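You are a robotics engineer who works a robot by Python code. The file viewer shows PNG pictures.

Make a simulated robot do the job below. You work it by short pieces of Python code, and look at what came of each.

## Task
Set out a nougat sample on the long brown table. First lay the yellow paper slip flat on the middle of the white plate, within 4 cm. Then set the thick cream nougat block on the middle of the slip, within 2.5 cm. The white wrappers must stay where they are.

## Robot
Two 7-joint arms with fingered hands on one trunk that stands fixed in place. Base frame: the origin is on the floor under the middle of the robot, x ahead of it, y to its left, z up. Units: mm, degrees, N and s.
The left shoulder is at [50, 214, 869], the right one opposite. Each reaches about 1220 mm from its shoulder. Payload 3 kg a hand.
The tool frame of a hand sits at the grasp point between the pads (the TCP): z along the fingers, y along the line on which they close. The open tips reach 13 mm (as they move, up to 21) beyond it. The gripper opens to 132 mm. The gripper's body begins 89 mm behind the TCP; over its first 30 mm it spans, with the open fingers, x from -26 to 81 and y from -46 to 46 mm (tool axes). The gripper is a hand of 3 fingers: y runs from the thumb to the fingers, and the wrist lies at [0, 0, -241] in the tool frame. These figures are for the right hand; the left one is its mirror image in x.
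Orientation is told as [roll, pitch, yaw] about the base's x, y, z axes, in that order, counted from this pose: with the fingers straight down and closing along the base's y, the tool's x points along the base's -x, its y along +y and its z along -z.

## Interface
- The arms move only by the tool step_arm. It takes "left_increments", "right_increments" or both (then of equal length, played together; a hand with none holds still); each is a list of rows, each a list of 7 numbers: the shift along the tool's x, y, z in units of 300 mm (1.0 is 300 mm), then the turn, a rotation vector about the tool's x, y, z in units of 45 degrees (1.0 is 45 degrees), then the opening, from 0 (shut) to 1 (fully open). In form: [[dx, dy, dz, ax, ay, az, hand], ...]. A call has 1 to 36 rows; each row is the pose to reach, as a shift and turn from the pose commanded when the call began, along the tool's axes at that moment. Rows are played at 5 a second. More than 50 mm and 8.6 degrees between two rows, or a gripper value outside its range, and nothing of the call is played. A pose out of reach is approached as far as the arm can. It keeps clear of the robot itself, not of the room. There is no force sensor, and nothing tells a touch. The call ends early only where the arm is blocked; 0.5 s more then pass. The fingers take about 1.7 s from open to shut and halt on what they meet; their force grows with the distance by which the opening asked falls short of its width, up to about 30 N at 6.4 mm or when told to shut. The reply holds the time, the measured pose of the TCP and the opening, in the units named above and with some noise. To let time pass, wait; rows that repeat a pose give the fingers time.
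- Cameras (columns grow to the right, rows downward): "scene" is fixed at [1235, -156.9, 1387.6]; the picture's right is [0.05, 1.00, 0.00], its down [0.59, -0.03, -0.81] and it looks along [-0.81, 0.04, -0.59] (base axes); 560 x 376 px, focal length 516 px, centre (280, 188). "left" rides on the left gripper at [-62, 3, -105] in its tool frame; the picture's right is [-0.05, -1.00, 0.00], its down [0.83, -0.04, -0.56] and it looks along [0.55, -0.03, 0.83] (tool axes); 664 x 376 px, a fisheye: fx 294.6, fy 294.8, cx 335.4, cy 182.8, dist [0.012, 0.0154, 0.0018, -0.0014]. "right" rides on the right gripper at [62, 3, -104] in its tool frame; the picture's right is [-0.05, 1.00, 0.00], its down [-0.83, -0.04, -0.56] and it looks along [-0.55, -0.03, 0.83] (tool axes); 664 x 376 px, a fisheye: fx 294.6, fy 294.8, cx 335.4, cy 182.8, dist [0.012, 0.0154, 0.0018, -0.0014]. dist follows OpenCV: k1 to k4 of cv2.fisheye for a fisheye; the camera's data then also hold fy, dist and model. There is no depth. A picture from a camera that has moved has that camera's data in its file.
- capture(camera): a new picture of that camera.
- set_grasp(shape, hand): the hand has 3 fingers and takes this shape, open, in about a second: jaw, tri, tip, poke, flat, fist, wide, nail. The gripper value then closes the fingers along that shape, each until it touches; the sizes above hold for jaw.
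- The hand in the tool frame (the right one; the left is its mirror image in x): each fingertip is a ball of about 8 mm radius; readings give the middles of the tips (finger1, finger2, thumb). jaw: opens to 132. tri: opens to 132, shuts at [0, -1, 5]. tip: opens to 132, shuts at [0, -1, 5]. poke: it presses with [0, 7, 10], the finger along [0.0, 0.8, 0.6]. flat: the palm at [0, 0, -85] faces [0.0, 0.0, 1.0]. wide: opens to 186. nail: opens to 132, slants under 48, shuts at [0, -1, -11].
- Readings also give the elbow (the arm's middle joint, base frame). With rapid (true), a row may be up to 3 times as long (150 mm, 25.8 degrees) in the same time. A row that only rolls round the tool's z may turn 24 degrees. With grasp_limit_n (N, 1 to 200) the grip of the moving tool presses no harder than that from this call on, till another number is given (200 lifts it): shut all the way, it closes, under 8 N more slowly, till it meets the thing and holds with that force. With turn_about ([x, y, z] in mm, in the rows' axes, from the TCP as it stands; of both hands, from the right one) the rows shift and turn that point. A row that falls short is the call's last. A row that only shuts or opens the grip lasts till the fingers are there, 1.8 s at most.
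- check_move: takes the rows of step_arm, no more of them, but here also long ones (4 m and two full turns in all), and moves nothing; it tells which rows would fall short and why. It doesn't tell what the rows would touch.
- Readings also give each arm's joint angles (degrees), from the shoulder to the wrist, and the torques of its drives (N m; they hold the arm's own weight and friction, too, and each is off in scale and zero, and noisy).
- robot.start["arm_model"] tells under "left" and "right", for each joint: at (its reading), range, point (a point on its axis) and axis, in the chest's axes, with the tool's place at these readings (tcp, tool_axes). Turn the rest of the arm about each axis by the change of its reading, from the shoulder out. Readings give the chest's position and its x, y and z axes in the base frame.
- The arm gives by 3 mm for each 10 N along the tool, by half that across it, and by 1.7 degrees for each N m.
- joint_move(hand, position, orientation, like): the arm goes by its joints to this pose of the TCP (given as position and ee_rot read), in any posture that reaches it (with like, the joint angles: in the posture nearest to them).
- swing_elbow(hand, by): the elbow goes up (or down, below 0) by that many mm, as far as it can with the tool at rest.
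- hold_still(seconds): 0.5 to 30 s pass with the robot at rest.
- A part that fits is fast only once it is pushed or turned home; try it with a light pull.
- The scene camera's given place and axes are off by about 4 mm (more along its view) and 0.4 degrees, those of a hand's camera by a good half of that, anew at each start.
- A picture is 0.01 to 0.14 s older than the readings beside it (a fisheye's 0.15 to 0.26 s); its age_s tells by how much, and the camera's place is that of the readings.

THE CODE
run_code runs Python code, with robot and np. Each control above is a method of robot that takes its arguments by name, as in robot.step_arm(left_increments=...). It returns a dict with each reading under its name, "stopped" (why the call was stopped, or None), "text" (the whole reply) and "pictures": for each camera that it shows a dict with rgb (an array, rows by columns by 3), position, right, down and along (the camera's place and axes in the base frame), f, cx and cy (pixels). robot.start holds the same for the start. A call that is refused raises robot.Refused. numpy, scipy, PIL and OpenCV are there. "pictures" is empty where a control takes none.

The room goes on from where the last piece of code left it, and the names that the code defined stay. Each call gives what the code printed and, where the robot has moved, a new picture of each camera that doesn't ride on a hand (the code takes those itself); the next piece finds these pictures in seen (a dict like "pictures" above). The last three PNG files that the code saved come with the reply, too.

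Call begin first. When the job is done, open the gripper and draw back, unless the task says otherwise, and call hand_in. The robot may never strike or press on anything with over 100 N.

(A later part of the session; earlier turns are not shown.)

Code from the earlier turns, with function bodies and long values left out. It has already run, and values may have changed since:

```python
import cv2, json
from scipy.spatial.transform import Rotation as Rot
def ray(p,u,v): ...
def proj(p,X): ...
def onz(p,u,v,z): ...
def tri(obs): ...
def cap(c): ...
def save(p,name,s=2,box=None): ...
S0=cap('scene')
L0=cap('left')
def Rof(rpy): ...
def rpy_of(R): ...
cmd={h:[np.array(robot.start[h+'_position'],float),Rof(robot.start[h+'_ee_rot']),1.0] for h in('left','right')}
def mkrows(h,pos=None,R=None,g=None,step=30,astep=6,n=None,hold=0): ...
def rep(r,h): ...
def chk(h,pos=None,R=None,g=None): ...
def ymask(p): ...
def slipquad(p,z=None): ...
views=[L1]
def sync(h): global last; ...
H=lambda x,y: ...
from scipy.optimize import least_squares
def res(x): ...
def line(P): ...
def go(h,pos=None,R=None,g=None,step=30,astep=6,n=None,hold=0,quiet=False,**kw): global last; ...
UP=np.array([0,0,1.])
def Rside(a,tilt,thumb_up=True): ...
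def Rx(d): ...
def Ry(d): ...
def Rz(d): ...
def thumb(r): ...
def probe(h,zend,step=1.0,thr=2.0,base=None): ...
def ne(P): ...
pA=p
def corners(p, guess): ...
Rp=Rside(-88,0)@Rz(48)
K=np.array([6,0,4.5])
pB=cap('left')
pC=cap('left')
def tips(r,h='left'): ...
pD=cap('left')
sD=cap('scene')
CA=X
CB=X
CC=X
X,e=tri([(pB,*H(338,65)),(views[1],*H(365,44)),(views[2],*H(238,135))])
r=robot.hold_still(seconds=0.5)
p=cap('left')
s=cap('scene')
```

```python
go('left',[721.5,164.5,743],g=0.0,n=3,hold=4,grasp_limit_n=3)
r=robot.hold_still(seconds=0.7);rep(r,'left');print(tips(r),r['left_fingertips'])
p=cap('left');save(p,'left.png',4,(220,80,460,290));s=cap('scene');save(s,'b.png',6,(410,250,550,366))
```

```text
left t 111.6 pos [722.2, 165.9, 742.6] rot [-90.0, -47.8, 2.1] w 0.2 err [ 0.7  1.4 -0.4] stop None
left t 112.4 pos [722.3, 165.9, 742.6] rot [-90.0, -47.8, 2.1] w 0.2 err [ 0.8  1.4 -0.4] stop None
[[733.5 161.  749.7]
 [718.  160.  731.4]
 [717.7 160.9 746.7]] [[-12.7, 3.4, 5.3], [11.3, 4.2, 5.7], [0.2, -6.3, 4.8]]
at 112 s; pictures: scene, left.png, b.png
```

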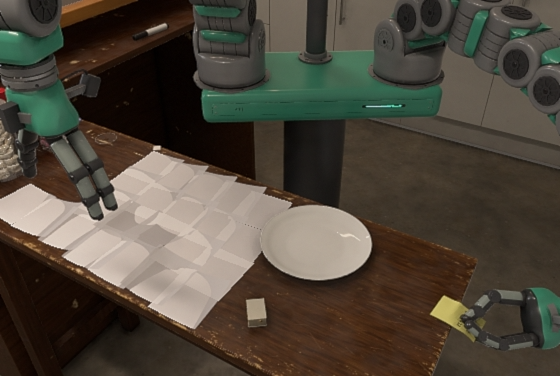

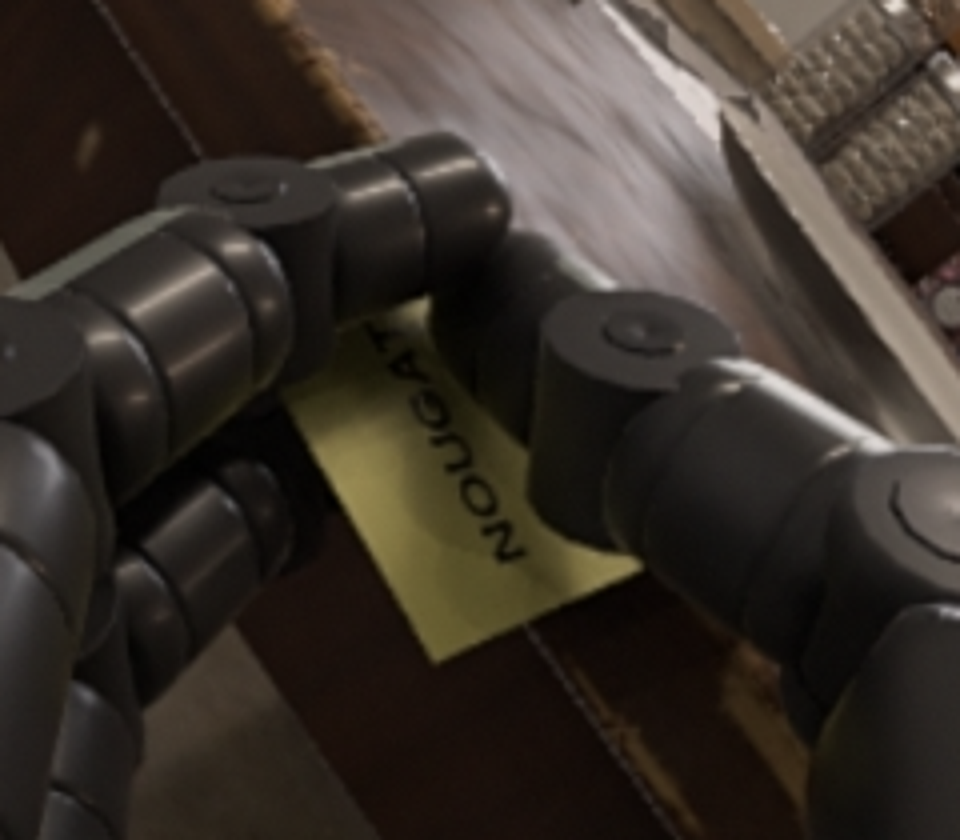

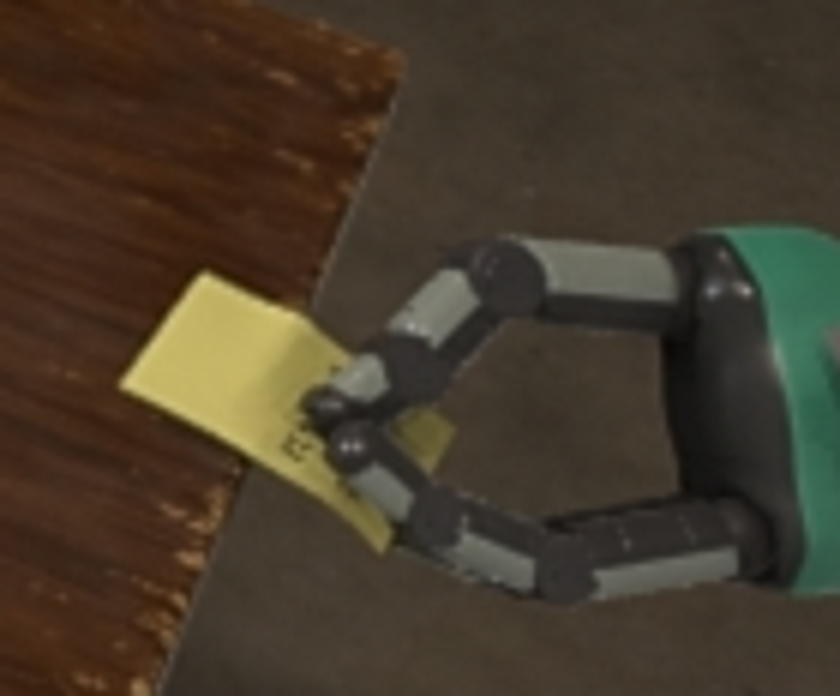

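```python
go('left',[721,163,760],step=3)
r=robot.hold_still(seconds=0.5);rep(r,'left');print(tips(r))
p=cap('left');save(p,'left.png',4,(220,80,460,290));s=cap('scene');save(s,'b.png',6,(410,250,550,366))
```

```text
left t 113.9 pos [721.9, 165.1, 758.4] rot [-90.0, -47.8, 2.1] w 0.2 err [ 0.9  2.1 -1.6] stop None
left t 114.4 pos [721.8, 165.1, 758.0] rot [-90.0, -47.8, 2.1] w 0.2 err [ 0.8  2.1 -2. ] stop None
[[733.  160.2 765.1]
 [717.5 159.2 746.8]
 [717.2 160.1 762.1]]
at 114 s; pictures: scene, left.png, b.png
```

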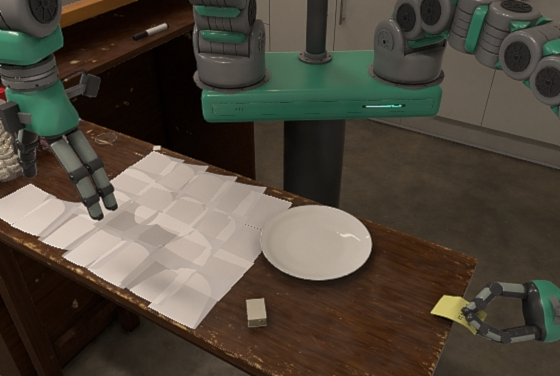

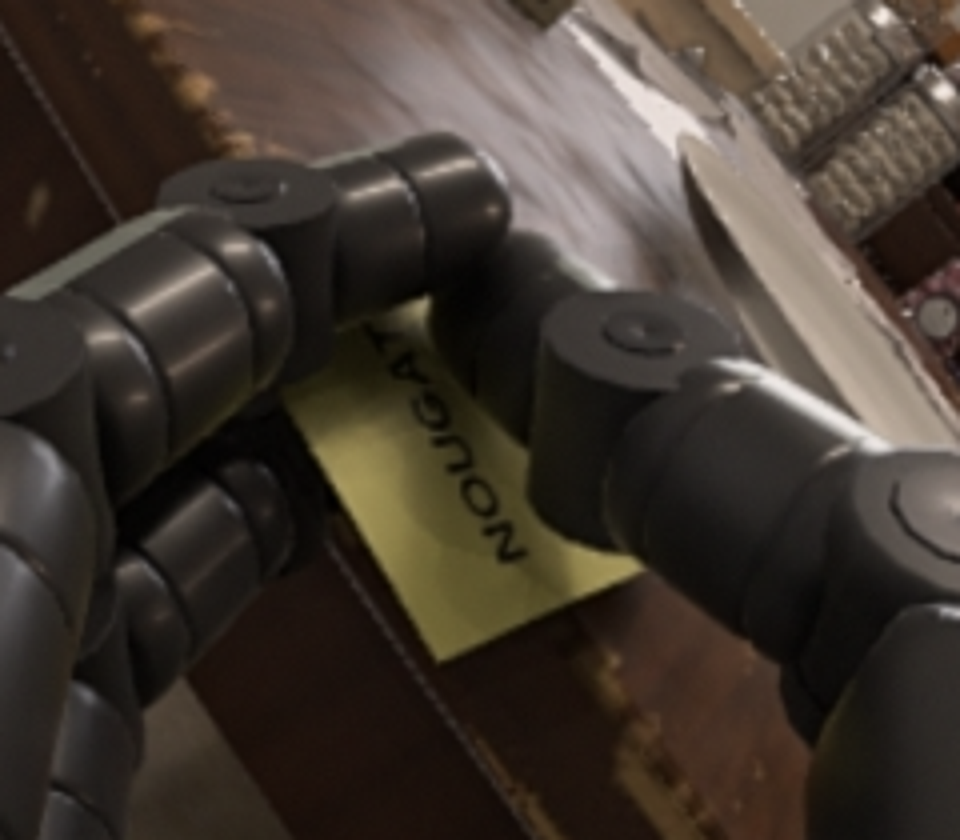

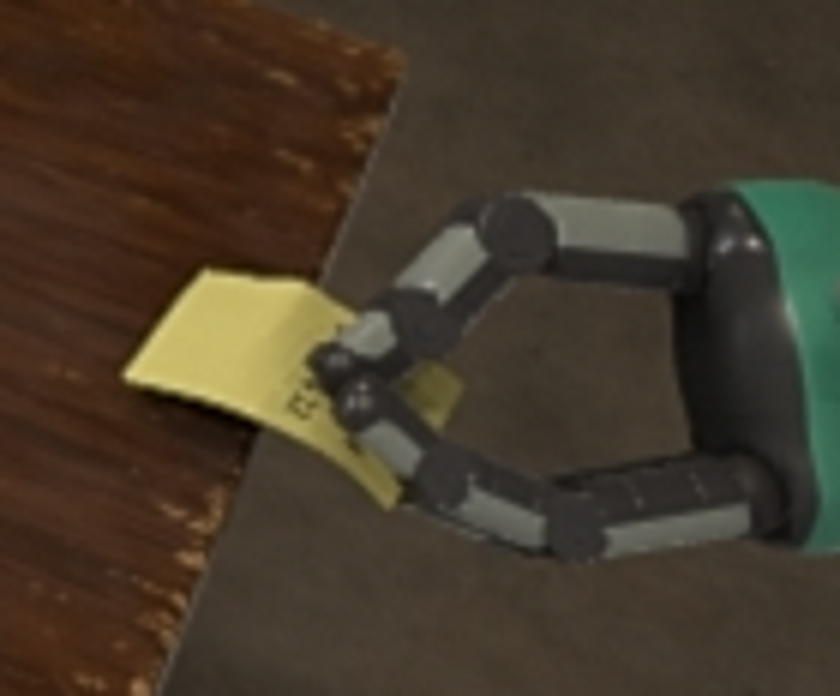

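```python
go('left',[715,152,790],step=5)
print(chk('left',[670,90,830],Rside(-88,10)@Rz(48)))
go('left',[695,125,820],Rside(-88,5)@Rz(48),step=7)
go('left',[660,80,830],Rside(-88,12)@Rz(48),step=8)
r=robot.hold_still(seconds=0.5);rep(r,'left');print(tips(r));rE=r
p=cap('left');save(p,'left.png');s=cap('scene');save(s,'b.png',6,(350,190,490,310));pE=p;sE=s
```

```text
left t 116.2 pos [715.3, 152.6, 788.8] rot [-90.0, -47.8, 2.1] w 0.2 err [ 0.3  0.6 -1.2] stop None
every row is in reach
left fingertips at the last pose, as now bent (base frame): [[682.0, 85.0, 835.0], [666.0, 87.0, 816.0], [667.0, 85.0, 832.0]]
left t 117.9 pos [696.4, 125.6, 818.0] rot [-82.5, -48.0, -3.6] w 0.2 err [ 1.4  0.6 -2. ] stop None
left t 120.0 pos [660.9, 81.6, 828.6] rot [-72.1, -46.7, -11.3] w 0.2 err [ 0.9  1.6 -1.4] stop None
left t 120.5 pos [660.9, 81.7, 828.3] rot [-72.2, -46.6, -11.4] w 0.2 err [ 0.9  1.7 -1.7] stop None
[[672.1  75.3 834.2]
 [656.6  78.3 816.1]
 [656.3  76.  831.3]]
at 121 s; pictures: scene, left.png, b.png
```

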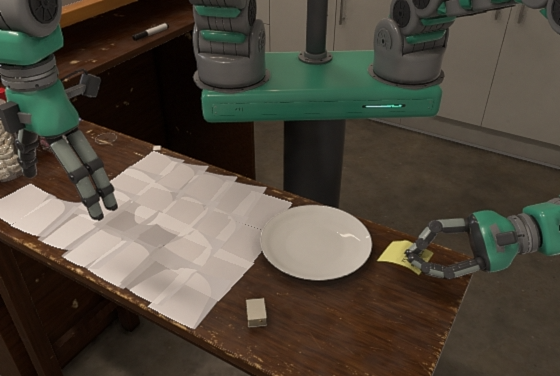

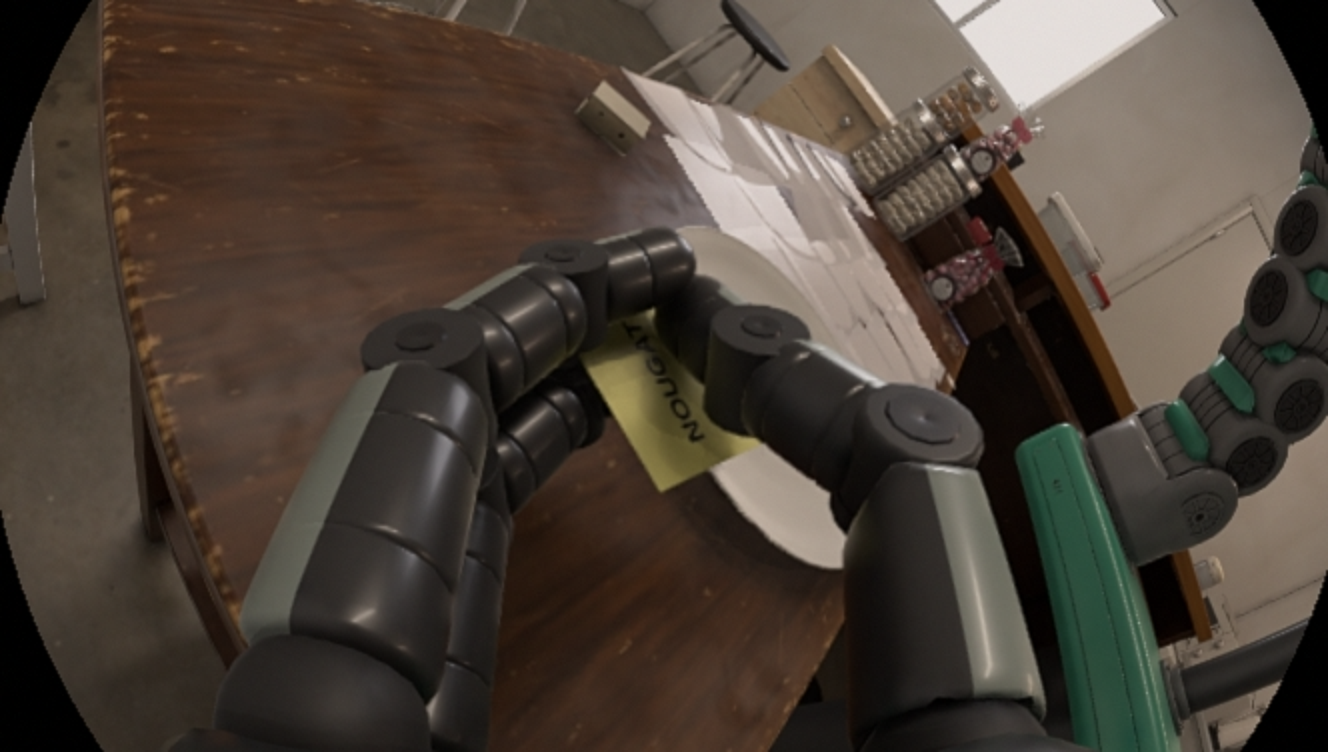

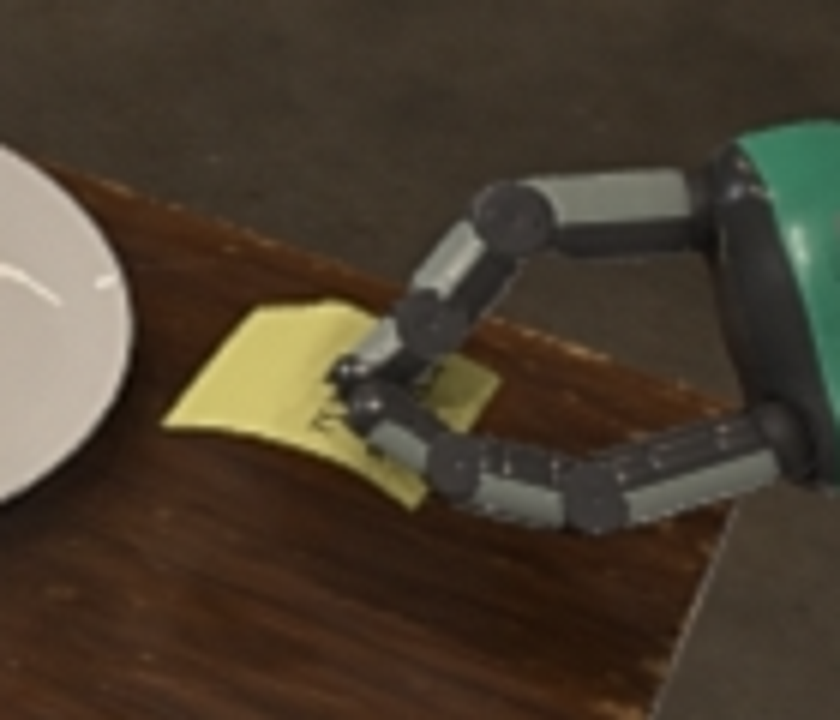

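```python
cr=lambda x,y,x0,y0,s=6:(x0+x/s-.5,y0+y/s-.5)
Cc=onz(S0,*cr(120,386,410,250),743);Dd=onz(S0,*cr(204,272,410,250),743);Aa=onz(S0,*cr(455,430,410,250),734);Bb=onz(S0,*cr(385,552,410,250),734)
print(Aa,Bb,Cc,Dd,(Aa+Bb+Cc+Dd)/4)
d=(Cc+Dd-Aa-Bb);d[2]=0;d/=np.linalg.norm(d);print('d',d*100)
kx=np.cross(UP,d)
Rl=Rot.from_rotvec(kx*np.radians(42)).as_matrix()@Rp
PC=np.array([538,-56,745.])
pin=PC+d*10+UP*85
print(chk('left',pin-Rl@K,Rl))
go('left',pin-Rl@K,Rl,step=9,astep=3)
r=robot.hold_still(seconds=0.7);rep(r,'left');print(tips(r));rF=r
p=cap('left');save(p,'left.png');s=cap('scene');save(s,'b.png',6,(250,150,410,290));pF=p;sF=s
```

```text
[714.8 193.5 734. ] [752.2 161.5 734. ] [703.5 105.6 743. ] [665.3 139.8 743. ] [708.9 150.1 738.5]
d [-66.8 -74.4   0. ]
every row is in reach
left fingertips at the last pose, as now bent (base frame): [[540.0, -70.0, 844.0], [535.0, -60.0, 822.0], [529.0, -67.0, 835.0]]
left t 125.5 pos [534.6, -61.2, 836.3] rot [-17.5, -59.4, -59.4] w 0.2 err [ 2.4  1.  -1. ] stop None
left t 126.2 pos [534.7, -61.0, 836.3] rot [-17.5, -59.4, -59.4] w 0.2 err [ 2.5  1.2 -1. ] stop None
[[542.1 -70.2 844.1]
 [536.7 -59.8 823.2]
 [529.4 -66.7 834.8]]
at 126 s; pictures: scene, left.png, b.png
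```

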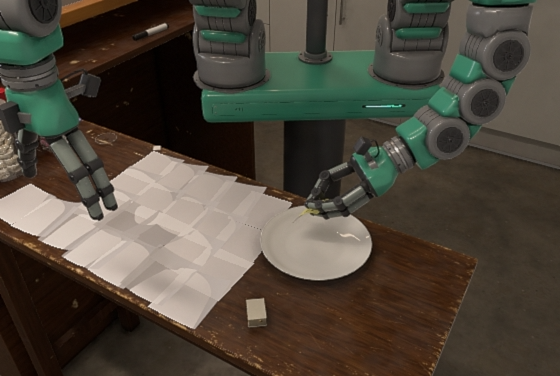

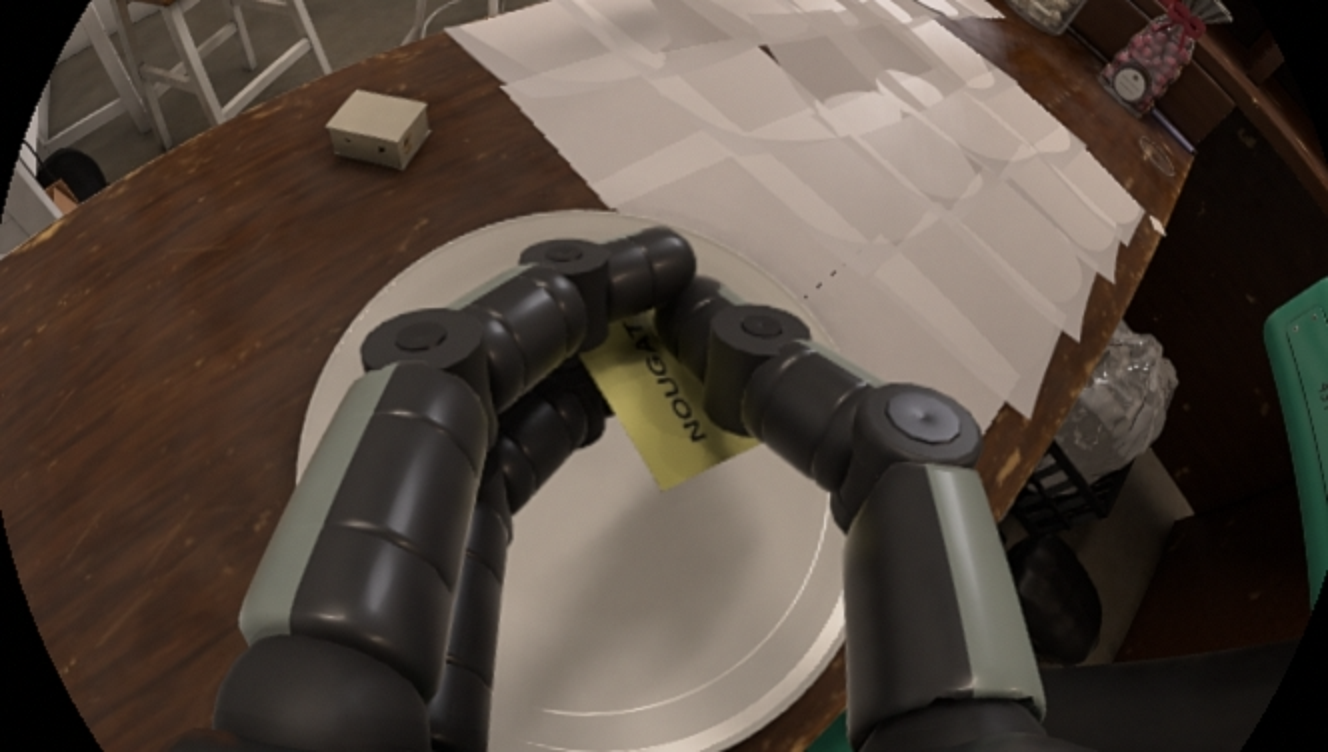

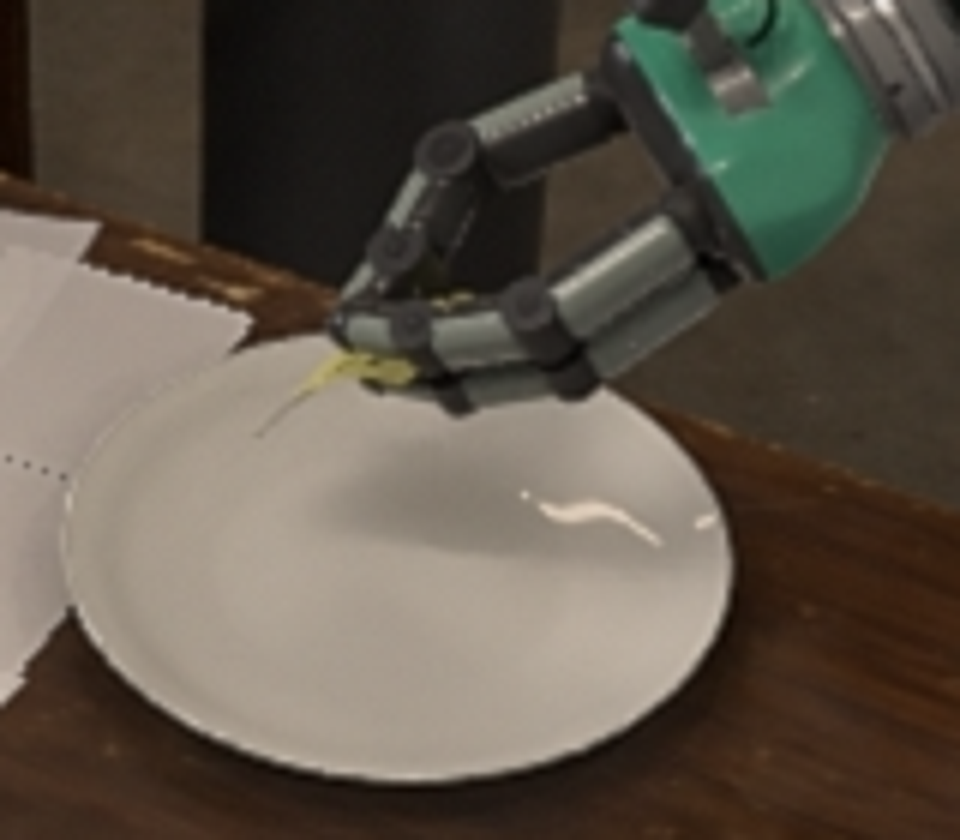

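```python
Ro=Rof([0,0,55])@Ry(-18)
print(Ro[:,2]*100)
print(chk('right',[470,-230,860],Ro))
```

```text
[ 17.7  25.3 -95.1]
every row is in reach
right fingertips at the last pose, as now bent (base frame): [[403.0, -196.0, 852.0], [416.0, -177.0, 859.0], [532.0, -272.0, 856.0]]
at 126 s; pictures: scene
```

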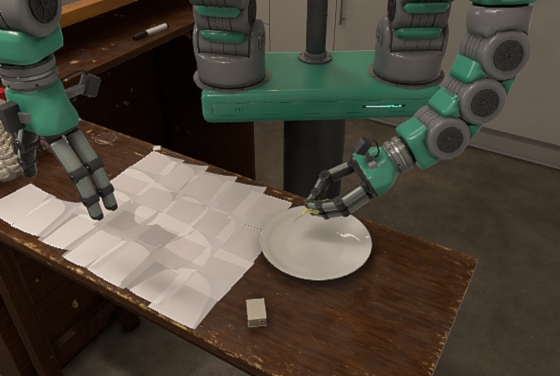

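```python
Ro=Rof([0,0,62])@Ry(-18)
print(chk('right',[490,-215,850],Ro))
r=go('right',[490,-215,850],Ro,step=25,astep=6)
r=robot.hold_still(seconds=0.7);rep(r,'right');print(r['right_joint angles'])
q=cap('right');save(q,'right.png');qF=q
```

```text
every row is in reach
right fingertips at the last pose, as now bent (base frame): [[420.0, -189.0, 842.0], [430.0, -169.0, 849.0], [556.0, -249.0, 846.0]]
right t 130.0 pos [490.0, -214.9, 850.8] rot [0.1, -17.8, 61.9] w 131.7 err [0.  0.1 0.8] stop None
right t 130.8 pos [490.0, -214.9, 850.9] rot [0.3, -17.9, 61.8] w 131.7 err [0.  0.1 0.9] stop None
[8.2, 5.7, 17.4, 32.8, -31.9, 9.9, -144.1]
at 131 s; pictures: scene, right.png
```

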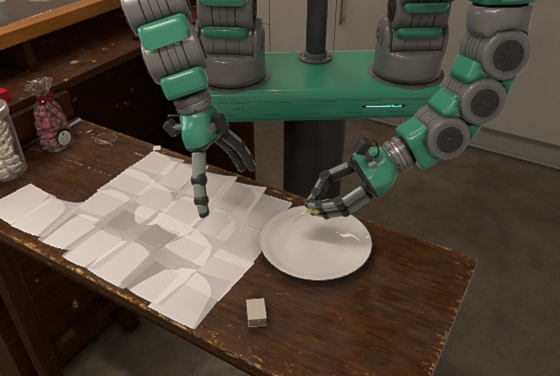

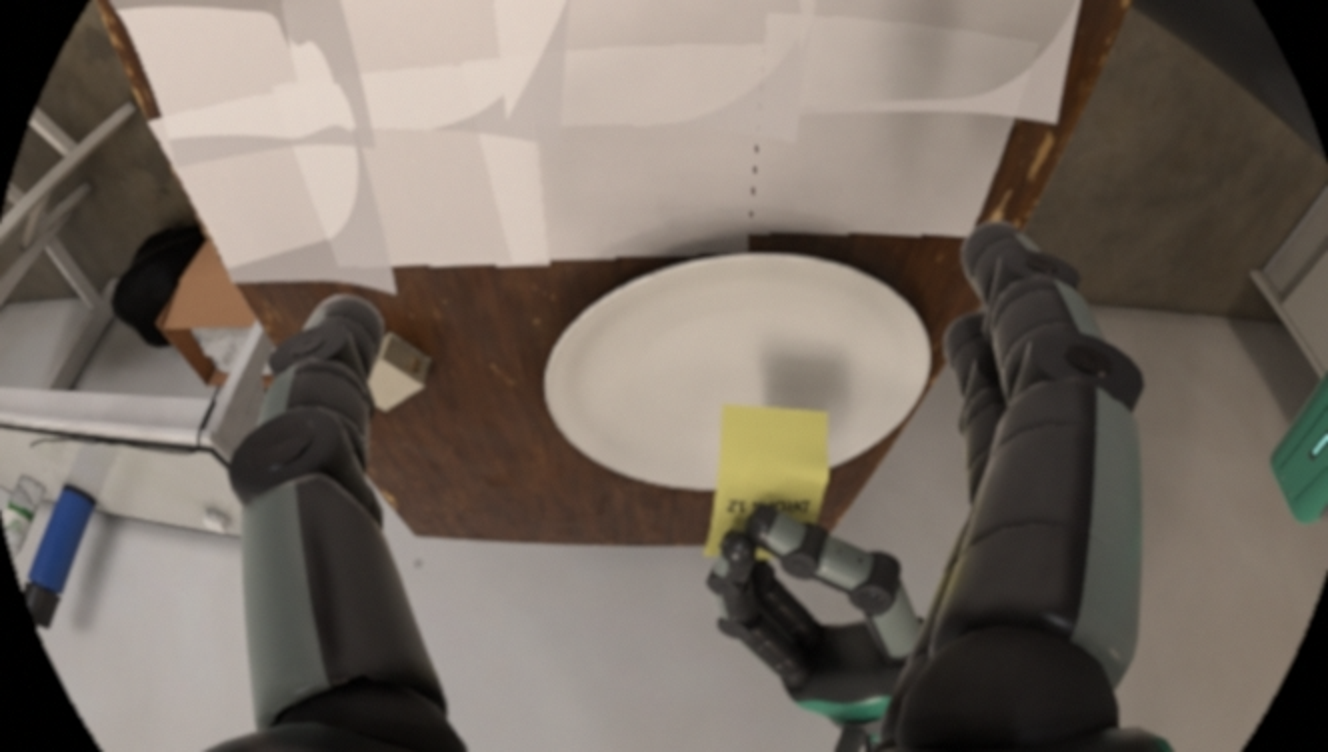

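```python
X,e=tri([(qF,*H(723,405)),(sF,*cr(255,437,250,150))]);print('C',X,e)
for z in (780,785,790,795,800):
    a,b=onz(qF,*H(723,405),z),onz(qF,*H(829,412),z);print(z,a,b,np.linalg.norm(a-b),(proj(sF,[a,b])+.5-[250,150]).ravel()*6)
def rimpts(v,c3,thr=75,ch=2):
    a=v['rgb'].astype(np.float32);c=proj(v,c3)[0];pts=[]
    for th in np.radians(np.arange(0,360,4)):
        rr=np.arange(5,200,.25);uu=c[0]+rr*np.cos(th);vv=c[1]+rr*np.sin(th)
        g=cv2.remap(a[...,ch],uu[None].astype(np.float32),vv[None].astype(np.float32),cv2.INTER_LINEAR)[0]
        k=np.argmax(g<thr)
        if k>0:
            w=onz(v,uu[k],vv[k],757)
            if abs(np.linalg.norm(w[:2]-[537,-56])-102)<9: pts.append((uu[k],vv[k]))
    return pts
vs=views+[qF,pF,L0,S0]
for v in vs: v['rim']=rimpts(v,[538,-56,750],thr=90 if v is qF else 75)
def res(x,vs): return np.concatenate([[np.linalg.norm(onz(v,u,w,x[2])[:2]-x[:2])-x[3] for u,w in v['rim']] for v in vs])
for sub in (vs[:-1],vs,[qF,pF,L0]):
    f=least_squares(res,[537,-56,757,101],loss='cauchy',f_scale=1,args=(sub,));print('plate',f.x,np.median(abs(f.fun)))
```

```text
C [ 526.7 -102.6  791. ] [1.2, 1.2]
780 [533.4 -89.7 780. ] [493.2 -56.2 780. ] 52.37419086681541 [296.2 481.2 394.2 392.9]
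785 [530.4 -96.4 785. ] [491.5 -64.  785. ] 50.64109388247347 [273.4 462.7 369.  377.7]
790 [ 527.4 -103.2  790. ] [489.9 -71.8 790. ] 48.90799689813144 [250.5 444.1 343.8 362.5]
795 [ 524.4 -109.9  795. ] [488.2 -79.7 795. ] 47.17489991378942 [227.6 425.4 318.5 347.2]
800 [ 521.4 -116.6  800. ] [486.5 -87.5 800. ] 45.44180292944743 [204.6 406.8 293.1 331.8]
plate [538.4 -56.4 757.6 101.5] 0.6481958622314963
plate [538.3 -56.5 757.6 101.5] 0.7706290931940174
plate [538.4 -57.4 757.9 101.3] 0.47043708985418675
at 131 s; pictures: none, as the robot has not moved
```

```python
PC=np.array([538.4,-56.6,745.])
# finger joints in tool frame from the hand picture
def toolpt(p,r,u,v,x):
    o,dd=ray(p,*H(u,v));R=Rof(r['left_ee_rot']);o=R.T@(o-np.array(r['left_position']));dd=R.T@dd
    return o+dd*(x-o[0])/dd[0]
print('DIP',toolpt(pF,rF,563,254,-22),'PIP',toolpt(pF,rF,421,337,-23),'tDIP',toolpt(pF,rF,759,327,-10),'tPIP',toolpt(pF,rF,923,413,-11))
go('left',cmd['left'][0]+[0,2,-38],step=5)
r=robot.hold_still(seconds=0.6);rep(r,'left')
R=Rof(r['left_ee_rot'])
for nm,t in (('tip',[12,4,5]),('DIP',[12,23,-4]),('PIP',[12,44,-24]),('MCP',[12,30,-85])):
    w=np.array(r['left_position'])+R@t;print(nm,w,np.linalg.norm(w[:2]-PC[:2]))
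q=cap('right');save(q,'right.png',4,(250,110,490,330));s=cap('scene');save(s,'b.png',6,(250,150,410,290))
```

```text
DIP [-22.   18.9 -11.2] PIP [-23.   33.  -41.4] tDIP [-10.  -15.9 -12.2] tPIP [-11.  -38.3 -37.3]
left t 132.7 pos [533.7, -59.4, 796.9] rot [-17.5, -59.4, -59.4] w 0.2 err [ 1.5  0.8 -2.4] stop None
left t 133.4 pos [533.6, -59.4, 796.9] rot [-17.5, -59.4, -59.4] w 0.2 err [ 1.4  0.8 -2.4] stop None
tip [535.1 -57.4 783.5] 3.396686507473661
DIP [551.8 -44.7 785. ] 17.92104995594171
PIP [568.6 -22.  791.5] 45.95613126028398
MCP [545.6  26.8 823.2] 83.7157030095144
at 133 s; pictures: scene, right.png, b.png
```

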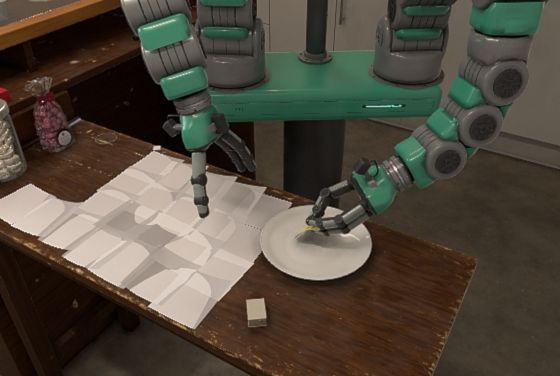

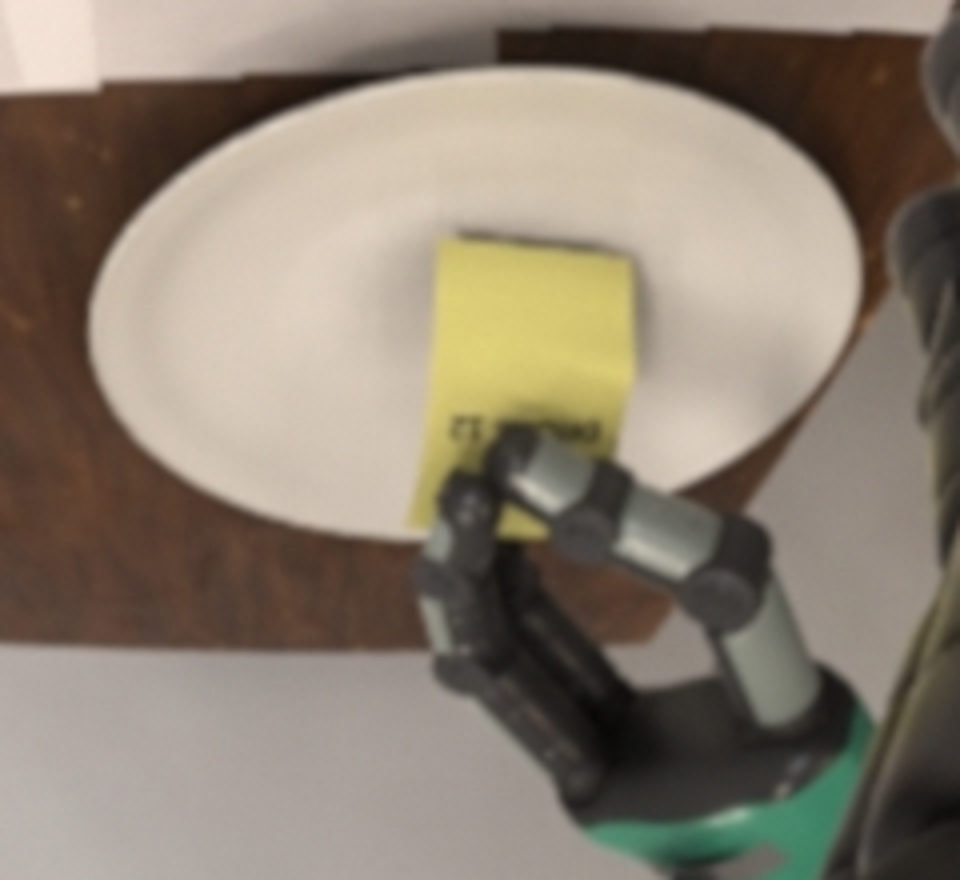

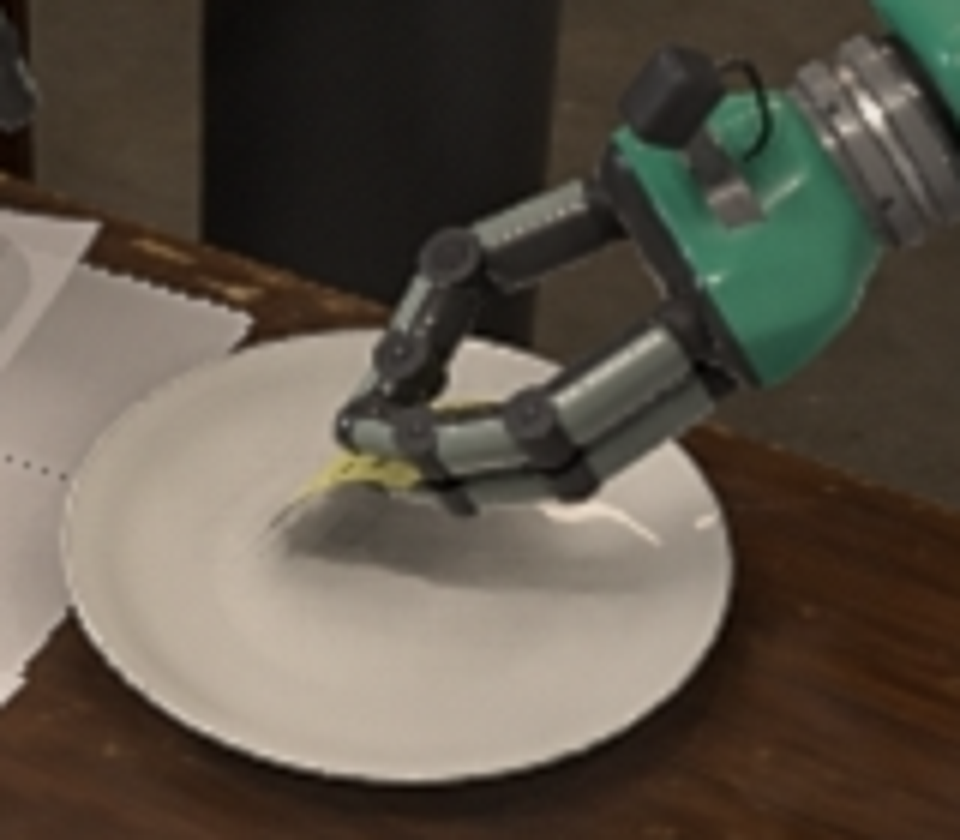

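```python
go('left',cmd['left'][0]+[2,-1,-6],step=2)
go('left',cmd['left'][0]-d*12+[0,0,-13],step=2.5)
r=robot.hold_still(seconds=0.6);rep(r,'left');print(tips(r),r['left_joint torques'])
q=cap('right');save(q,'right.png',4,(250,110,490,330));s=cap('scene');save(s,'b.png',6,(250,150,410,290))
```

```text
left t 134.5 pos [535.3, -60.3, 791.6] rot [-17.5, -59.4, -59.4] w 0.2 err [ 1.1  0.9 -1.7] stop None
left t 136.5 pos [543.4, -50.5, 778.1] rot [-17.6, -59.4, -59.3] w 0.2 err [ 1.2  1.7 -2.2] stop None
left t 137.1 pos [543.3, -50.7, 778.2] rot [-17.5, -59.4, -59.5] w 0.2 err [ 1.1  1.5 -2.1] stop None
[[550.7 -59.9 786. ]
 [545.3 -49.5 765.1]
 [538.  -56.4 776.7]] [-0.66, -17.24, 0.75, -1.94, 0.18, 0.63, 0.11]
at 137 s; pictures: scene, right.png, b.png
```

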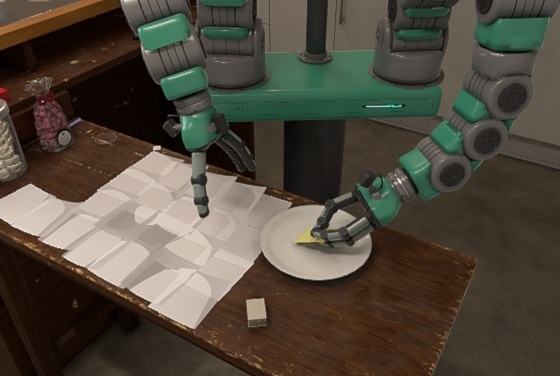

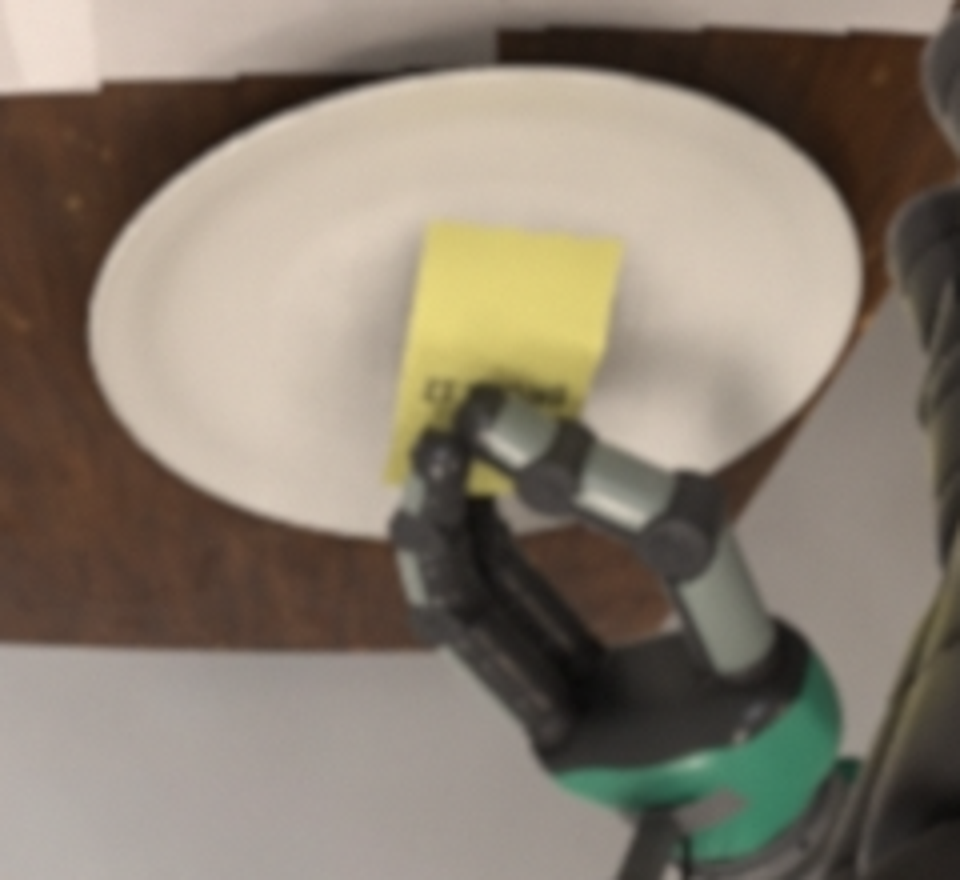

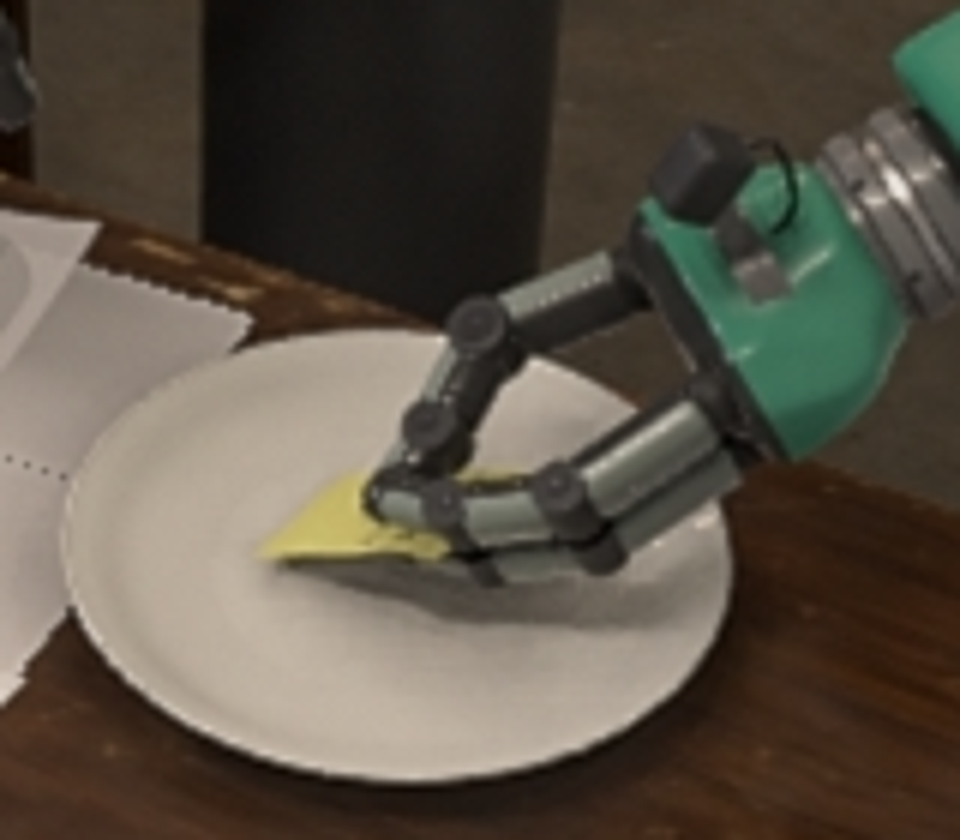

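```python
print(cmd['left'][1][:,1]*100)
go('left',cmd['left'][0]+[0,0,1],g=0.22,n=8,hold=2)
r=robot.hold_still(seconds=0.6);rep(r,'left');print(tips(r),r['left_joint torques'])
q=cap('right');save(q,'right.png',4,(250,110,490,330));s=cap('scene');save(s,'b.png',6,(250,150,410,290));save(cap('left'),'left.png')
```

```text
[ 95.3  26.1 -15.2]
left t 141.1 pos [544.1, -51.1, 780.9] rot [-17.5, -59.4, -59.5] w 27.1 err [ 1.9  1.1 -0.4] stop None
left t 141.7 pos [544.1, -51.2, 780.9] rot [-17.5, -59.4, -59.5] w 27.1 err [ 1.9  1.  -0.4] stop None
[[569.9 -55.8 785. ]
 [562.7 -44.2 764.3]
 [522.3 -60.2 782.3]] [-0.54, -17.51, 0.28, -1.55, 0.12, 0.59, 0.14]
at 142 s; pictures: scene, right.png, b.png, left.png
```

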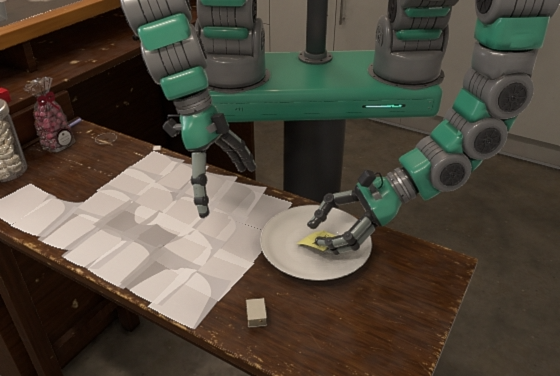

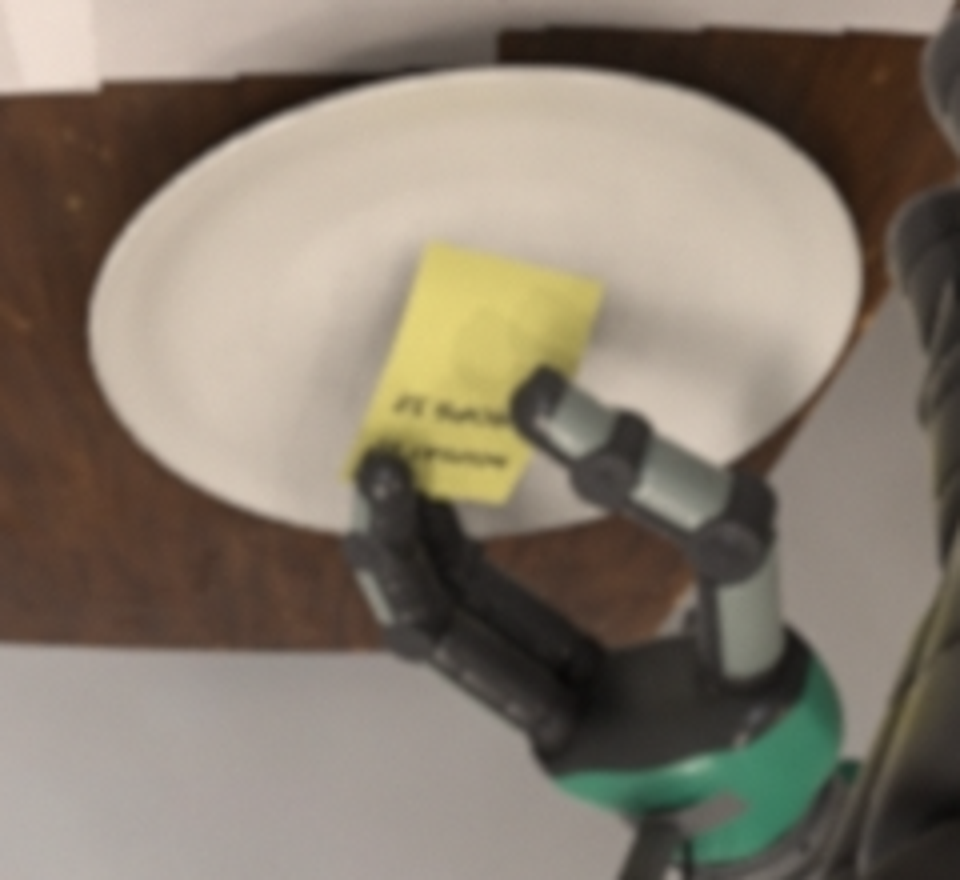

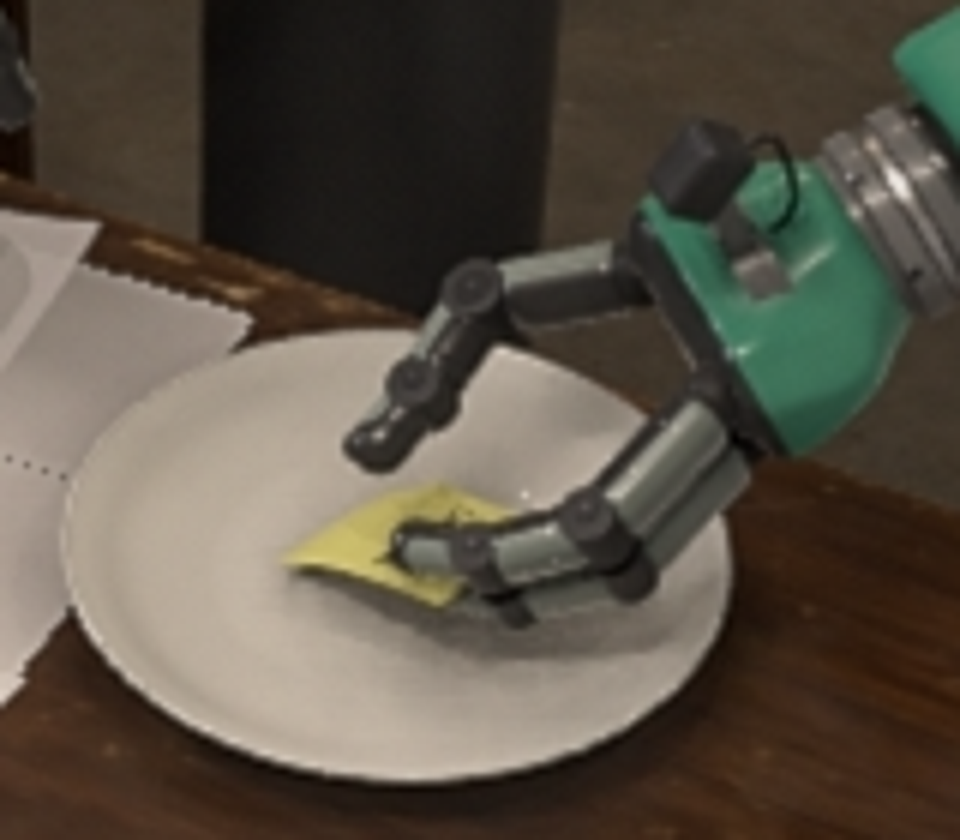

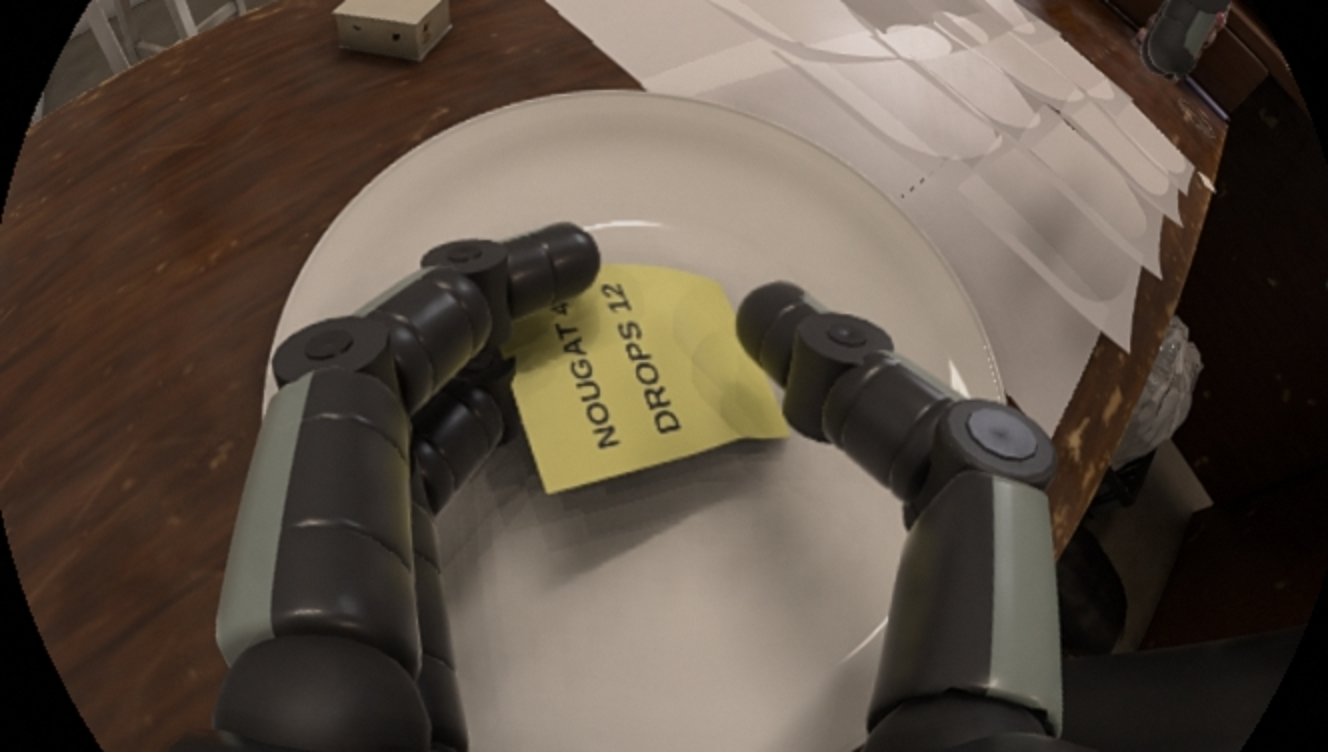

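```python
yt=cmd['left'][1][:,1]
go('left',cmd['left'][0]-yt*27,g=0.55,n=12,hold=2)
r=robot.hold_still(seconds=0.5);rep(r,'left');print(tips(r))
r=robot.set_grasp(shape='poke',hand='right');print(r['right_fingertips'],r['right_width'],r['right_shape'])
r=robot.hold_still(seconds=0.5);print(r['right_fingertips'])
q=cap('right');save(q,'right.png');s=cap('scene');save(s,'b.png',4,(170,100,410,290));p=cap('left');save(p,'left.png')
```

```text
left t 144.6 pos [517.9, -59.8, 784.8] rot [-17.5, -59.5, -59.4] w 72.5 err [ 1.5 -0.5 -0.7] stop None
left t 145.1 pos [517.9, -59.7, 784.8] rot [-17.6, -59.5, -59.4] w 72.5 err [ 1.5 -0.4 -0.7] stop None
[[563.9 -57.1 785.4]
 [558.2 -47.9 764.9]
 [475.8 -74.5 790.5]]
[[11.8, 15.5, -18.2], [-12.3, 15.7, -17.9], [0.4, 25.5, -13.6]] 0.0 poke
[[12.2, 17.0, -20.3], [-12.2, 16.6, -20.0], [0.4, 27.5, -15.5]]
at 147 s; pictures: scene, right.png, b.png, left.png
```

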